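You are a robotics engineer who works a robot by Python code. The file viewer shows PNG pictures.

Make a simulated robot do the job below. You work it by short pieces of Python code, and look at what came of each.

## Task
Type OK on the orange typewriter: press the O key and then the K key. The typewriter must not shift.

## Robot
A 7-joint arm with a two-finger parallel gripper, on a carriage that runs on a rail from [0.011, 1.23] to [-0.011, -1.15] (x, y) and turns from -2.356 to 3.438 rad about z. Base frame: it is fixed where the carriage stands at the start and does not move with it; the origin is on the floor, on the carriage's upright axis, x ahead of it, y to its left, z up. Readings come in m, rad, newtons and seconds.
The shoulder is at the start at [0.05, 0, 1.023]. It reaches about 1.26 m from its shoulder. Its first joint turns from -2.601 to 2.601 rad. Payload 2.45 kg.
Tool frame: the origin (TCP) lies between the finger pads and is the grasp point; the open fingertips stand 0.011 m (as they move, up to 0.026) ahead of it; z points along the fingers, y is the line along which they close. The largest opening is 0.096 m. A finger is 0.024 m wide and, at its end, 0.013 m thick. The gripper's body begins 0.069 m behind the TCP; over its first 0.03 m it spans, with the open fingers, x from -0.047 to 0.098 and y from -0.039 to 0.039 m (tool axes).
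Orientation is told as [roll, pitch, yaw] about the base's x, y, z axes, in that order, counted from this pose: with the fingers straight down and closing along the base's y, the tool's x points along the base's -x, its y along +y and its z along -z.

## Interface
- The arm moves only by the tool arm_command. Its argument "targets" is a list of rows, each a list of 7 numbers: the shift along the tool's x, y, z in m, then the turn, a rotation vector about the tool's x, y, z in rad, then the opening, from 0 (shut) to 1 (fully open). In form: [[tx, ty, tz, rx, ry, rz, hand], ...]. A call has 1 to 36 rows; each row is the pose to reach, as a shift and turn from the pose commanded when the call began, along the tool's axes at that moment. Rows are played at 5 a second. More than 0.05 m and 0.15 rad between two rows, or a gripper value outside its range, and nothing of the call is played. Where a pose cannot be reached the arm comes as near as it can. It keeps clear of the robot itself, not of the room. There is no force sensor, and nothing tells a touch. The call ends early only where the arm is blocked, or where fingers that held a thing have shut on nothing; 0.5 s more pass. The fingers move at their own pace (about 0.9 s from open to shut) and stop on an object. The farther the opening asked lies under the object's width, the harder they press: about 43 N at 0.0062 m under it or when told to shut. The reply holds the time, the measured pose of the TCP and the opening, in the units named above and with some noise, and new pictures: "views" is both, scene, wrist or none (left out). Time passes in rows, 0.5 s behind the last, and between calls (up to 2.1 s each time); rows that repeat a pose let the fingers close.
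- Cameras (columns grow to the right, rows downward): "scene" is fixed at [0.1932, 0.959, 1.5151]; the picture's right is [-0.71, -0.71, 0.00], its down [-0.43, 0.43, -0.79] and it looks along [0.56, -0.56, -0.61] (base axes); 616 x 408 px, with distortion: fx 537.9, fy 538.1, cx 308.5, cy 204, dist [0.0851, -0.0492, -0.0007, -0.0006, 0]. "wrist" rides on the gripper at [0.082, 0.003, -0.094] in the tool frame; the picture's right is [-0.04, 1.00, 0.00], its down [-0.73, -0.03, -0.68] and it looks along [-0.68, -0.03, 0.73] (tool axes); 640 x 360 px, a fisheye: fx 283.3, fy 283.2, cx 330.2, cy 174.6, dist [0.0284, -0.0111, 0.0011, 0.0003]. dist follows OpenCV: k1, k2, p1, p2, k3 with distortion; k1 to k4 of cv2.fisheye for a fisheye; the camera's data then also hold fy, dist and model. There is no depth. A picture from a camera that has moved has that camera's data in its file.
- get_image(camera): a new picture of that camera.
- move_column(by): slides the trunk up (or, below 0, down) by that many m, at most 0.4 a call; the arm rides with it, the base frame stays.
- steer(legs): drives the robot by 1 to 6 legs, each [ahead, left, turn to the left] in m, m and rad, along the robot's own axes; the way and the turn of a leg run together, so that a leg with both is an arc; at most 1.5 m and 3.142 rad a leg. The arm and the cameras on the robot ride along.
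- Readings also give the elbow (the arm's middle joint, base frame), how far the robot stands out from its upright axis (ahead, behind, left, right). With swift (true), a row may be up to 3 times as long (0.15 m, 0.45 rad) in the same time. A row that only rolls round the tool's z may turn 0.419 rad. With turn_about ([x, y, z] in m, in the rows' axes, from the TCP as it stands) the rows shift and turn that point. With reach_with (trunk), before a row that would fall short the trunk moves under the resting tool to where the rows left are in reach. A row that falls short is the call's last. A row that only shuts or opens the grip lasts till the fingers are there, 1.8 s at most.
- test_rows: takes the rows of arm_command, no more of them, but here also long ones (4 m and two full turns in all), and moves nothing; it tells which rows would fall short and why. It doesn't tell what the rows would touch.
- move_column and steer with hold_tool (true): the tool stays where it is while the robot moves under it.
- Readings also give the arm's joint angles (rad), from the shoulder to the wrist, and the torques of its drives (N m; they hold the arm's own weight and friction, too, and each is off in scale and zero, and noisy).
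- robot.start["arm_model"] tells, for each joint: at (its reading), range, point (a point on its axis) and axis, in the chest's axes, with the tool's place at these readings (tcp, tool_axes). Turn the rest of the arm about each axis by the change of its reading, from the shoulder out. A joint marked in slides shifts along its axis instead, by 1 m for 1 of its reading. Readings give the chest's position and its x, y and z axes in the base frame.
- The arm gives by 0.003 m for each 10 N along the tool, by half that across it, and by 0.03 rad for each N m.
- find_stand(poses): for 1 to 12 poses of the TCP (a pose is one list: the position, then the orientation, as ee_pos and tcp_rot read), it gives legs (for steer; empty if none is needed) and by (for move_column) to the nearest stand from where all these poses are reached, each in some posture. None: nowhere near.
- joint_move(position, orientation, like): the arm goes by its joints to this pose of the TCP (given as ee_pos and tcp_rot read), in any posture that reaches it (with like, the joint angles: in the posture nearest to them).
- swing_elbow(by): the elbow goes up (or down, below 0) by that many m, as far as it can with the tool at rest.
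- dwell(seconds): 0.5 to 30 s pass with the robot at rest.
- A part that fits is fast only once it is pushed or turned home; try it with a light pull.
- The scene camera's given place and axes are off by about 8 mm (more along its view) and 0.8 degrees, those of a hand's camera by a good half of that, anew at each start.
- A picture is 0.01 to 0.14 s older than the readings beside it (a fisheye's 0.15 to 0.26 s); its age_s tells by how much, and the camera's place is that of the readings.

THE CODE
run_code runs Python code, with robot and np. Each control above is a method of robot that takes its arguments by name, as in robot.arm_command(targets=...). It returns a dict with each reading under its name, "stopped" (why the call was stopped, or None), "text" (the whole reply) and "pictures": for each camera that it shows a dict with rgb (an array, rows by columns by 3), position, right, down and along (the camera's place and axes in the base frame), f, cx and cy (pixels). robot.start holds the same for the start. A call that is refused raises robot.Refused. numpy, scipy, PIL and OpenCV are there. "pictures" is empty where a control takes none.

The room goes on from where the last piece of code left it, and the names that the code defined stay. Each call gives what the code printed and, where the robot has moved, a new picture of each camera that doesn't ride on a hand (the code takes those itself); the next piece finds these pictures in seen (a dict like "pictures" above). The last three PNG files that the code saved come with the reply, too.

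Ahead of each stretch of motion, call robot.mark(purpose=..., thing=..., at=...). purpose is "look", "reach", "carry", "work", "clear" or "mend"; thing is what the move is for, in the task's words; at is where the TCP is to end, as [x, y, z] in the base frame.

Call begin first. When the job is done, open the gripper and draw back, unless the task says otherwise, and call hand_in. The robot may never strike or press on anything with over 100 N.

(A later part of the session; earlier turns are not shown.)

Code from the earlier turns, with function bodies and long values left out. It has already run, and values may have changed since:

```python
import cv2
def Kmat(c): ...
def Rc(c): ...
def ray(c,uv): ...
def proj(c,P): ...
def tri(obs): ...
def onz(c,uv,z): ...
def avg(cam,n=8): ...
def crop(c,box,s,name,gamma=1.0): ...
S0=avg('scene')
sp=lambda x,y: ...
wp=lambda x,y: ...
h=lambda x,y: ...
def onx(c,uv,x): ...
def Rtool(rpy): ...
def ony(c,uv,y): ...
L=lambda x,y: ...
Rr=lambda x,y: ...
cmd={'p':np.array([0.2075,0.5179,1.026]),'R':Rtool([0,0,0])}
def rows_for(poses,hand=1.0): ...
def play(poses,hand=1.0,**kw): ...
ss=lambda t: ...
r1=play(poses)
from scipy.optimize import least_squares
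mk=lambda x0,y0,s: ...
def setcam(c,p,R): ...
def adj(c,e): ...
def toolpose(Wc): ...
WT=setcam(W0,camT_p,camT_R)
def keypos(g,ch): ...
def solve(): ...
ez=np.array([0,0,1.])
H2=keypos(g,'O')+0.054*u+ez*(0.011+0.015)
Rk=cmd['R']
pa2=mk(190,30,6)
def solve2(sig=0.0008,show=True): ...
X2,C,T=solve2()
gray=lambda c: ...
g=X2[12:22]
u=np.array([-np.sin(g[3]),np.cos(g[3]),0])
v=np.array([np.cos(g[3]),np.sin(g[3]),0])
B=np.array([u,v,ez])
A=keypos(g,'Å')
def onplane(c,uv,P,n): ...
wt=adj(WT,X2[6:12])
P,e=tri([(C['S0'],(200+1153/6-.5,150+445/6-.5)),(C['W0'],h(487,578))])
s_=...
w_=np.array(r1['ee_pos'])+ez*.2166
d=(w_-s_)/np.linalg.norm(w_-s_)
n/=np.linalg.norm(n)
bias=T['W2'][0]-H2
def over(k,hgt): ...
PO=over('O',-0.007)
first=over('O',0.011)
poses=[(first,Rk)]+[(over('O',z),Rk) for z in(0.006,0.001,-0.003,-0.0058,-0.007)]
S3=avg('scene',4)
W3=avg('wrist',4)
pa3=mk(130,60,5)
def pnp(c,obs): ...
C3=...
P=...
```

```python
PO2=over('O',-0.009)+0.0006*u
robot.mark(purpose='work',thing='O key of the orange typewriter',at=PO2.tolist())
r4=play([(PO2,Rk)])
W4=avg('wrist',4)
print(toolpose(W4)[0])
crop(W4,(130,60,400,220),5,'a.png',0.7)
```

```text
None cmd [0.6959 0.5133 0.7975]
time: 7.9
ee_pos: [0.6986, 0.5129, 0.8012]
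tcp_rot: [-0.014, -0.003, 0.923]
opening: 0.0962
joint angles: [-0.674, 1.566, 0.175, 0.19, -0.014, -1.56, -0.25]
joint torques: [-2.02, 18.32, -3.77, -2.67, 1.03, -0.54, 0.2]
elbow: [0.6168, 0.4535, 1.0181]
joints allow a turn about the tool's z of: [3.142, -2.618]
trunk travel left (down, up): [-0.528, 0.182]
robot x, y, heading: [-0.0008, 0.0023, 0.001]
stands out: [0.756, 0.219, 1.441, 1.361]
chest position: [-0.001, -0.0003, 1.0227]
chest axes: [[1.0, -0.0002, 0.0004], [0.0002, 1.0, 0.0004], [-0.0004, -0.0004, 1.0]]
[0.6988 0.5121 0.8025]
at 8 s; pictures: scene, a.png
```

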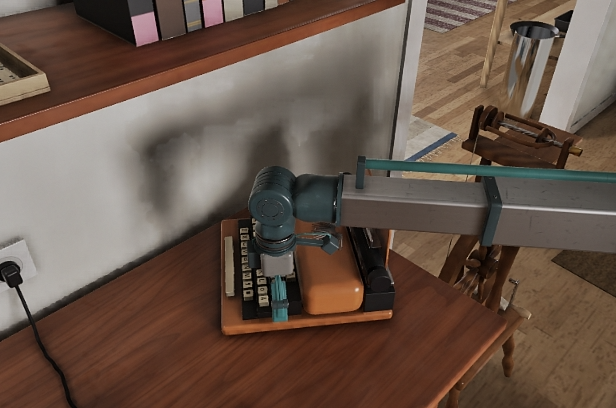

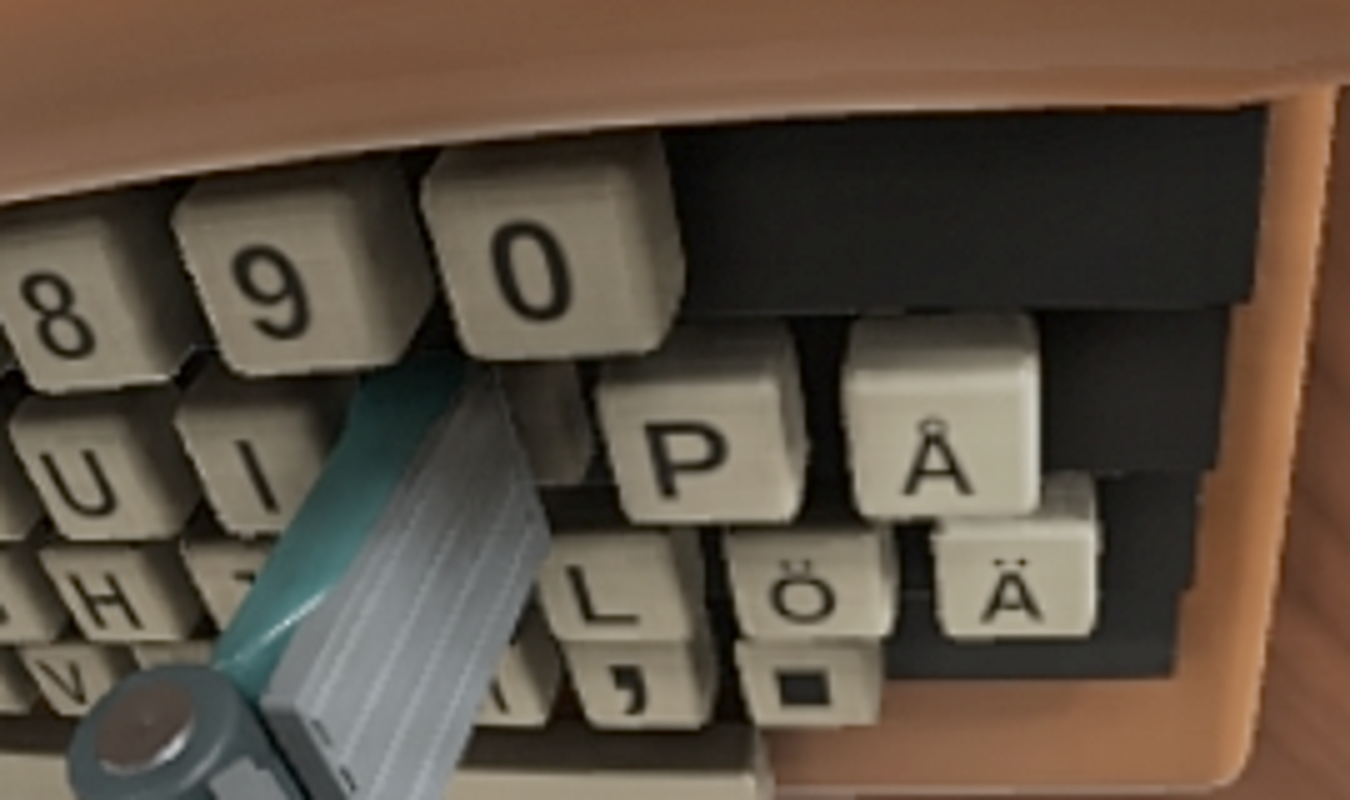

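```python
C4=pnp(W4,{k:pa3(*q) for k,q in {'8':(58,316),'9':(272,292),'0':(531,271),'U':(78,483),'I':(256,476),'P':(686,459),'Å':(937,457),'H':(102,600),'L':(602,596),'Ö':(802,589),'Ä':(1012,588),',':(629,690),'.':(804,688)}.items()})
for k,q in [('P',(710,523)),('I',(260,534)),('O',(556,486))]:
    P=keypos(g,k);print(k,B@(onplane(C4,pa3(*q),P+0.0083*v,v)-P))
O=keypos(g,'O')
for Cx in(C3,C4):
    R=Rc(Cx)@Rc(wt).T;p=Cx['position']-R@wt['position']
    print('tcp',p,'finger centre rel. O',B@(p+R@[0,-0.054,0.011]-O))
print(B@(onz(C3,pa3(543,545),O[2]-0.005)-O),B@(onz(C3,pa3(487,362),O[2]-0.005)-O))
```

```text
[-0.001  -0.0009  0.0014 -0.0009  0.0066  0.0019] {'8': [-0.5, -0.2], '9': [-0.1, -0.0], '0': [0.0, 0.1], 'U': [0.5, 0.2], 'I': [-0.1, -0.1], 'P': [0.4, 0.2], 'Å': [-0.2, -0.5], 'H': [0.2, -0.0], 'L': [-0.1, -0.3], 'Ö': [-0.0, 0.6], 'Ä': [-0.0, 0.3], ',': [0.2, -0.3], '.': [-0.4, 0.0]}
P [ 0.0005  0.0083 -0.0009]
I [-0.0033  0.0083 -0.0008]
O [ 0.006   0.0083 -0.007 ]
tcp [0.6983 0.5128 0.8018] finger centre rel. O [-0.0026  0.0023 -0.005 ]
tcp [0.6991 0.5123 0.8009] finger centre rel. O [-0.0036  0.0023 -0.0057]
[ 0.0043  0.0149 -0.005 ] [ 0.0043 -0.0078 -0.005 ]
at 8 s; pictures: none, as the robot has not moved
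```

```python
cor=0.0015*u-0.001*v
a=over('O',0);b=over('K',0)+cor
mid=lambda t,z:np.r_[(a+(b-a)*t)[:2],a[2]+z]
pts=[mid(0,-0.004),mid(0,0.005),mid(0.12,0.012),mid(0.45,0.014),mid(0.8,0.011),mid(0.98,0.004),b+ez*0.007,b+ez*0.002,b-ez*0.003,b-ez*0.0065,b-ez*0.0082]
robot.mark(purpose='work',thing='K key of the orange typewriter',at=pts[-1].tolist())
r5=play([(p,Rk) for p in pts])
S5=avg('scene',4);W5=avg('wrist',4)
print(toolpose(W5)[0])
crop(W5,(130,40,400,220),5,'a.png',0.7)
crop(S5,(200,150,410,350),5,'c.png',0.75)
```

```text
None cmd [0.7235 0.5239 0.7883]
time: 10.4
ee_pos: [0.726, 0.5235, 0.7938]
tcp_rot: [-0.013, -0.001, 0.922]
opening: 0.0962
joint angles: [-0.663, 1.555, 0.188, 0.204, -0.01, -1.552, -0.258]
joint torques: [-1.53, 20.64, -1.92, -2.21, 0.84, -0.27, 0.15]
elbow: [0.6442, 0.466, 1.0121]
joints allow a turn about the tool's z of: [3.142, -2.618]
trunk travel left (down, up): [-0.528, 0.182]
robot x, y, heading: [-0.0008, 0.0023, 0.001]
stands out: [0.783, 0.218, 1.441, 1.361]
chest position: [-0.001, -0.0003, 1.0227]
chest axes: [[1.0, -0.0001, 0.0005], [0.0001, 1.0, 0.0005], [-0.0005, -0.0005, 1.0]]
[0.725  0.5234 0.7935]
at 10 s; pictures: scene, a.png, c.png
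```

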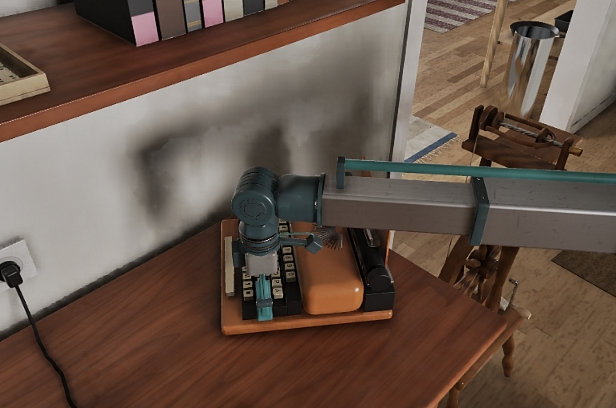

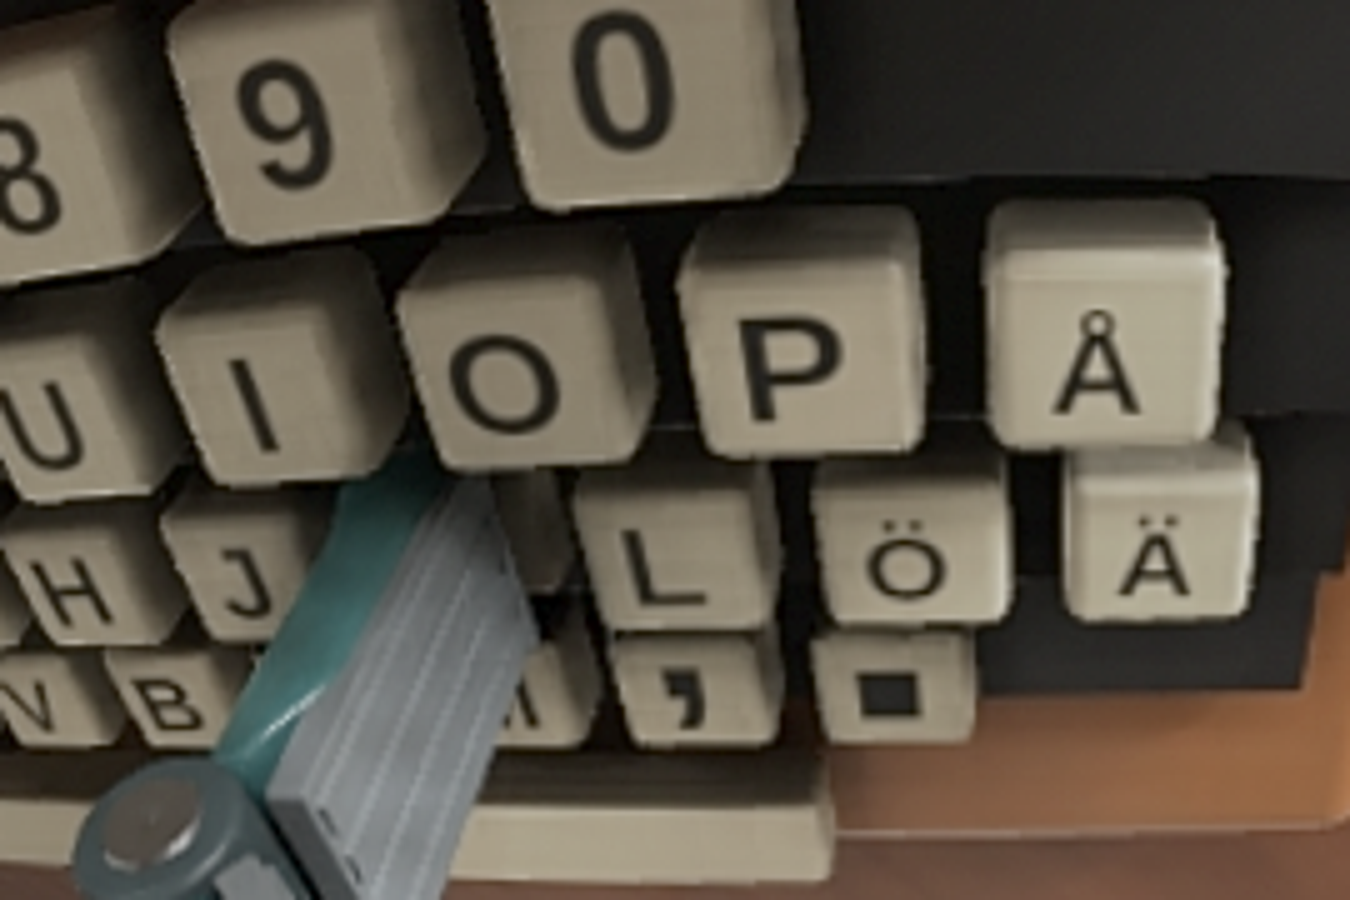

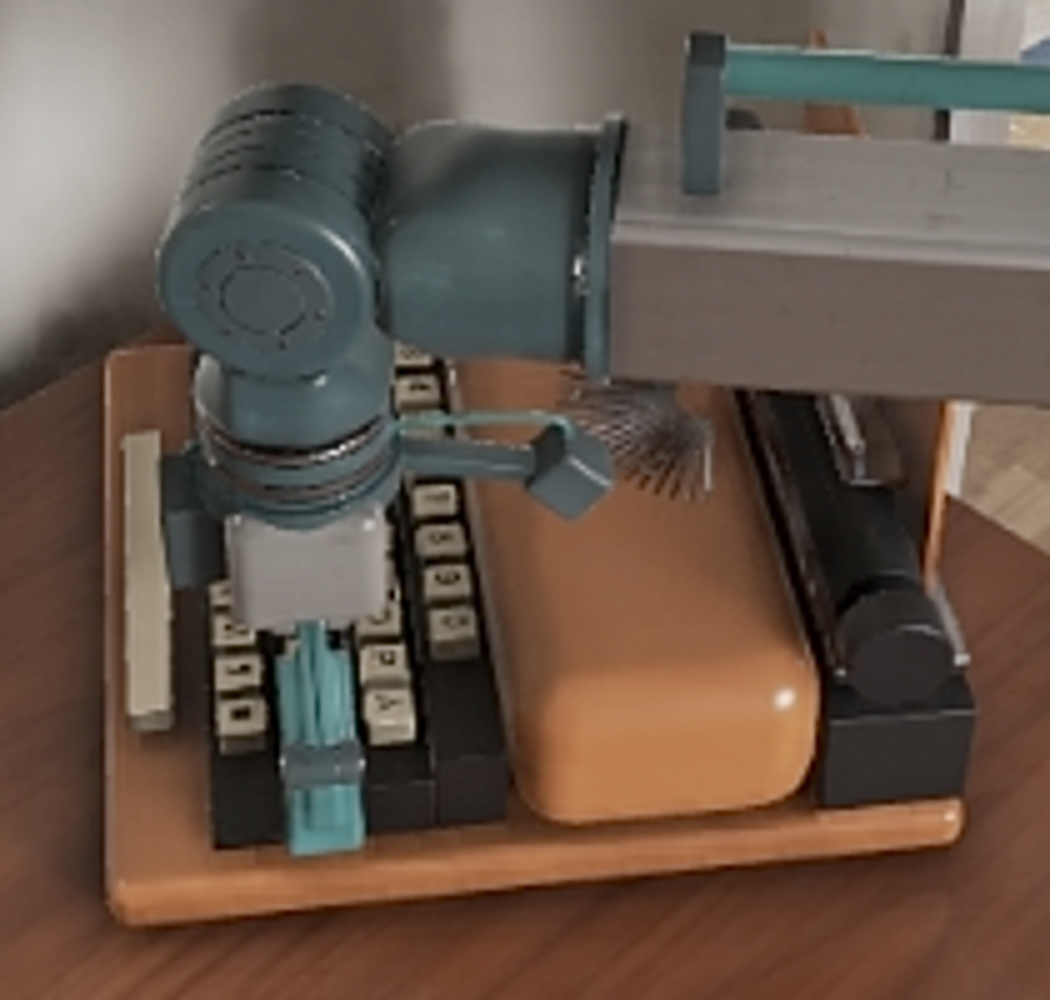

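```python
pa5=mk(130,40,5)
C5=pnp(W5,{k:pa5(*q) for k,q in {'9':(286,124),'0':(624,82),'I':(253,405),'O':(504,385),'P':(790,369),'Å':(1097,362),'H':(72,594),'J':(243,583),'L':(660,569),'Ö':(905,561),'Ä':(1156,557),'B':(166,705),',':(686,699),'.':(890,696)}.items()})
dz={}
for k,q in [('L',(685,631)),('J',(250,641)),('K',(540,593))]:
    P=keypos(g,k);dz[k]=(onplane(C5,pa5(*q),P+0.0083*v,v)-P)[2]
print(dz)
if dz['L']-dz['K']>0.0054:
    a=cmd['p'].copy();E=np.array([0.54,0.56,0.93]);c1=a+ez*0.08;c2=np.array([0.69,0.535,0.90])
    pts=[(1-t)**3*a+3*t*(1-t)**2*c1+3*t*t*(1-t)*c2+t**3*E for t in [ss(i/12) for i in range(1,13)]]
    robot.mark(purpose='clear',thing='orange typewriter',at=E.tolist())
    r6=play([(p,Rk) for p in pts])
    S6=avg('scene');W6=avg('wrist',4)
    crop(S6,(200,150,410,350),5,'c.png',0.75);crop(W6,(0,0,640,360),2,'a.png',0.75)
    print('base shift px',cv2.phaseCorrelate(gray(S0)[215:340,212:262],gray(S6)[215:340,212:262]))
```

```text
[-0.0005 -0.0006  0.001   0.003   0.0066  0.0011] {'9': [0.1, 0.1], '0': [-0.3, -0.0], 'I': [-0.1, 0.1], 'O': [-0.1, -0.0], 'P': [0.1, 0.0], 'Å': [0.1, -0.2], 'H': [-0.2, -0.3], 'J': [-0.3, 0.2], 'L': [0.6, -0.2], 'Ö': [0.2, 0.2], 'Ä': [-0.1, 0.1], 'B': [0.5, 0.0], ',': [-0.1, -0.0], '.': [-0.4, -0.0]}
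{'L': np.float64(-0.0006915103667723965), 'J': np.float64(-0.0008474196496791597), 'K': np.float64(-0.007036634542985087)}
None cmd [0.54 0.56 0.93]
time: 13.3
ee_pos: [0.5408, 0.561, 0.928]
tcp_rot: [0.0, -0.001, 0.922]
opening: 0.096
joint angles: [-0.853, 1.733, 0.14, 0.155, 0.0, -1.733, -0.068]
joint torques: [0.76, 25.99, 6.44, 4.91, 0.03, -0.04, -0.04]
elbow: [0.4724, 0.4863, 1.1274]
joints allow a turn about the tool's z of: [2.967, -2.793]
trunk travel left (down, up): [-0.528, 0.182]
robot x, y, heading: [-0.0008, 0.0023, 0.001]
stands out: [0.599, 0.218, 1.441, 1.361]
chest position: [-0.0006, 0.0001, 1.0226]
chest axes: [[1.0, 0.0, 0.0], [0.0, 1.0, 0.0], [0.0, 0.0, 1.0]]
base shift px ((-0.013176864740728433, 0.4962955264413864), 0.9703456771087646)
at 13 s; pictures: scene, c.png, a.png
```

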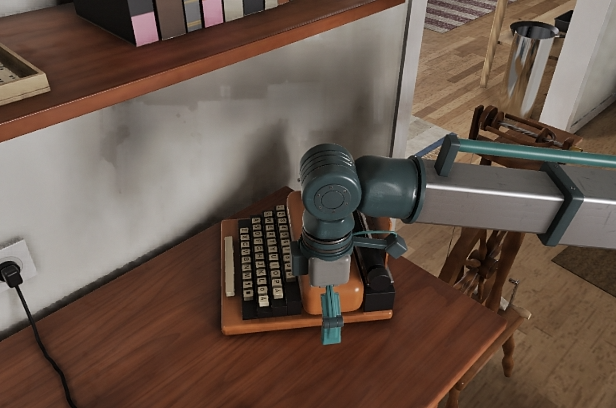

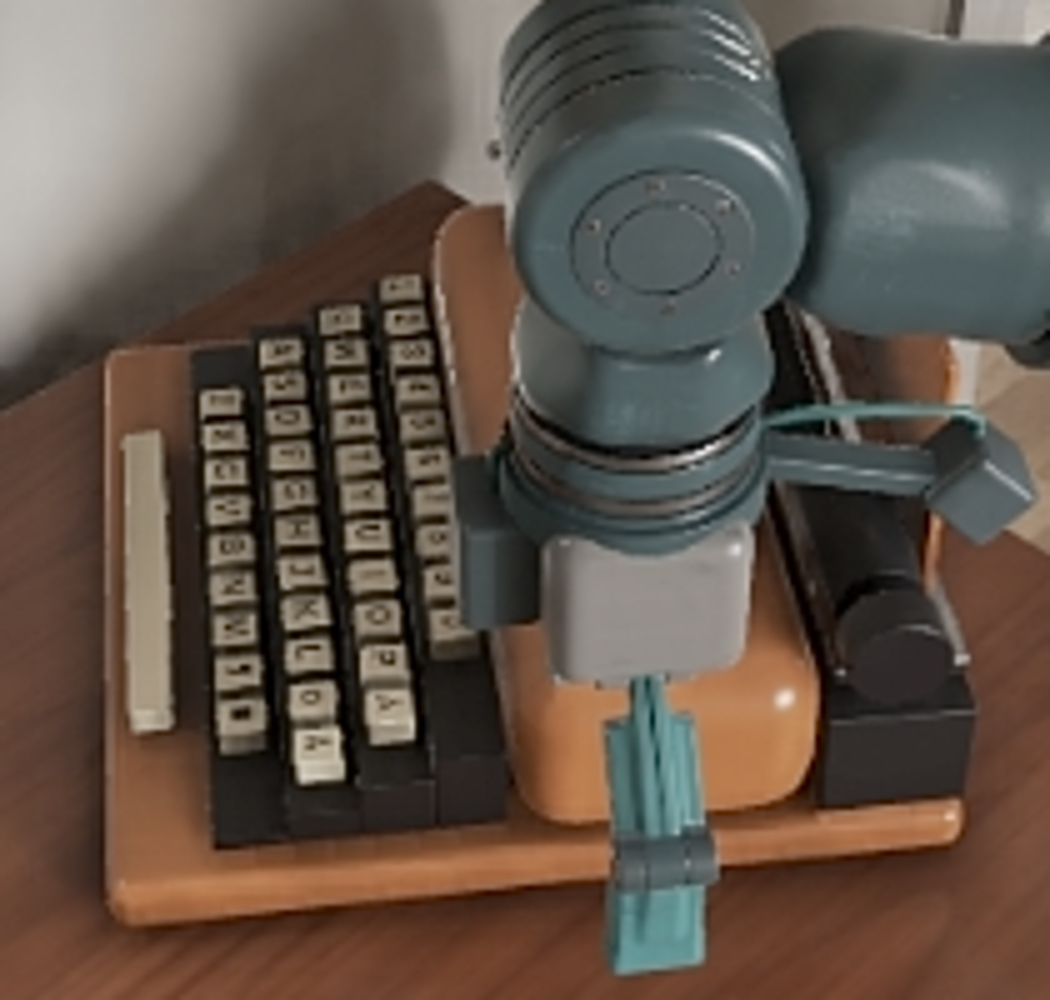

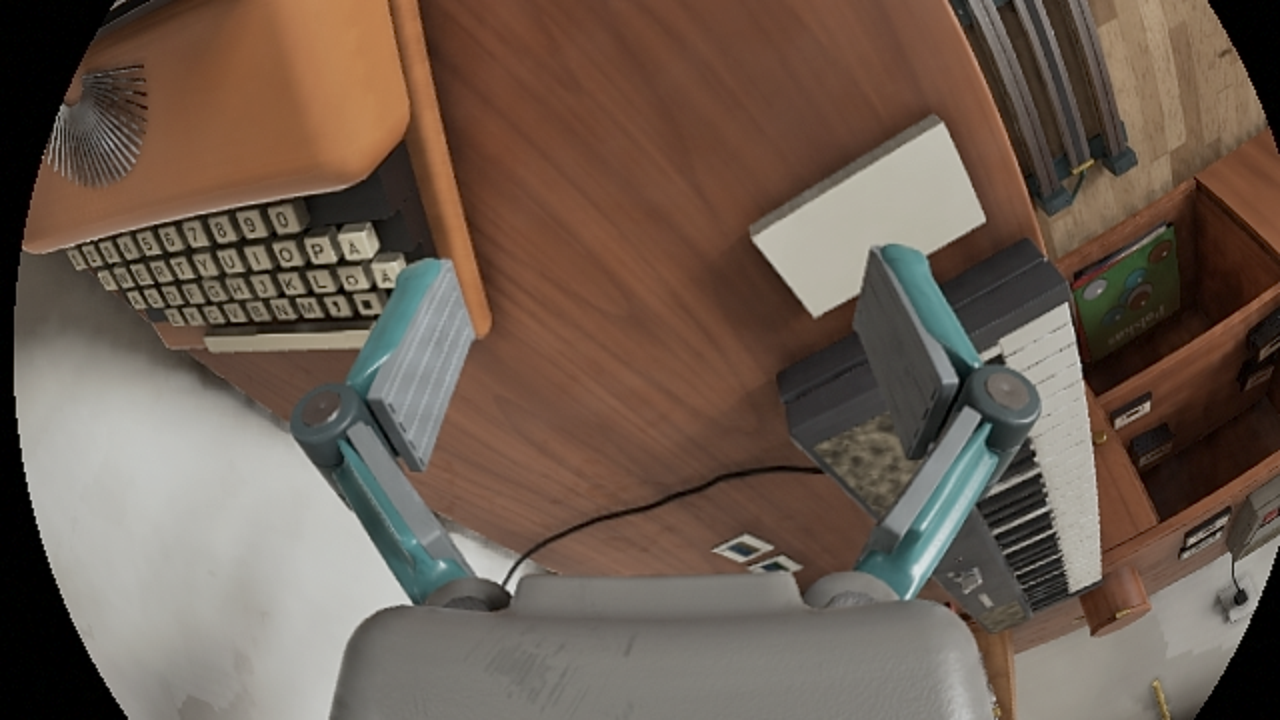

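```python
print('self',cv2.phaseCorrelate(gray(S0)[215:340,212:262].copy(),gray(S0)[215:340,212:262].copy()))
def ecc(a,b,box):
    x0,y0,x1,y1=box;M=np.eye(2,3,dtype=np.float32)
    c,M=cv2.findTransformECC(gray(a)[y0:y1,x0:x1].copy(),gray(b)[y0:y1,x0:x1].copy(),M,cv2.MOTION_TRANSLATION,(3,100,1e-6),None,1);return round(c,3),M[:,2]
print('keyboard',ecc(S0,S6,(214,210,280,338)),'rear corner',ecc(S0,S6,(366,298,400,325)))
for n,s_ in(('O down',S4),('K down',S5)): print(n,'carriage',ecc(S0,s_,(364,236,384,253)))
```

```text
self ((3.4545664107099583e-09, 0.5000000000000071), 0.9999999860040867)
keyboard (0.996, array([-0.0034, -0.0164], dtype=float32)) rear corner (0.998, array([-0.0183,  0.0575], dtype=float32))
Traceback (most recent call last):
  File "code19", line 6, in <module>
    for n,s_ in(('O down',S4),('K down',S5)): print(n,'carriage',ecc(S0,s_,(364,236,384,253)))
                          ^^
NameError: name 'S4' is not defined
at 13 s; pictures: none, as the robot has not moved
```

Request:
hand_in()

```text
Handed in.
```

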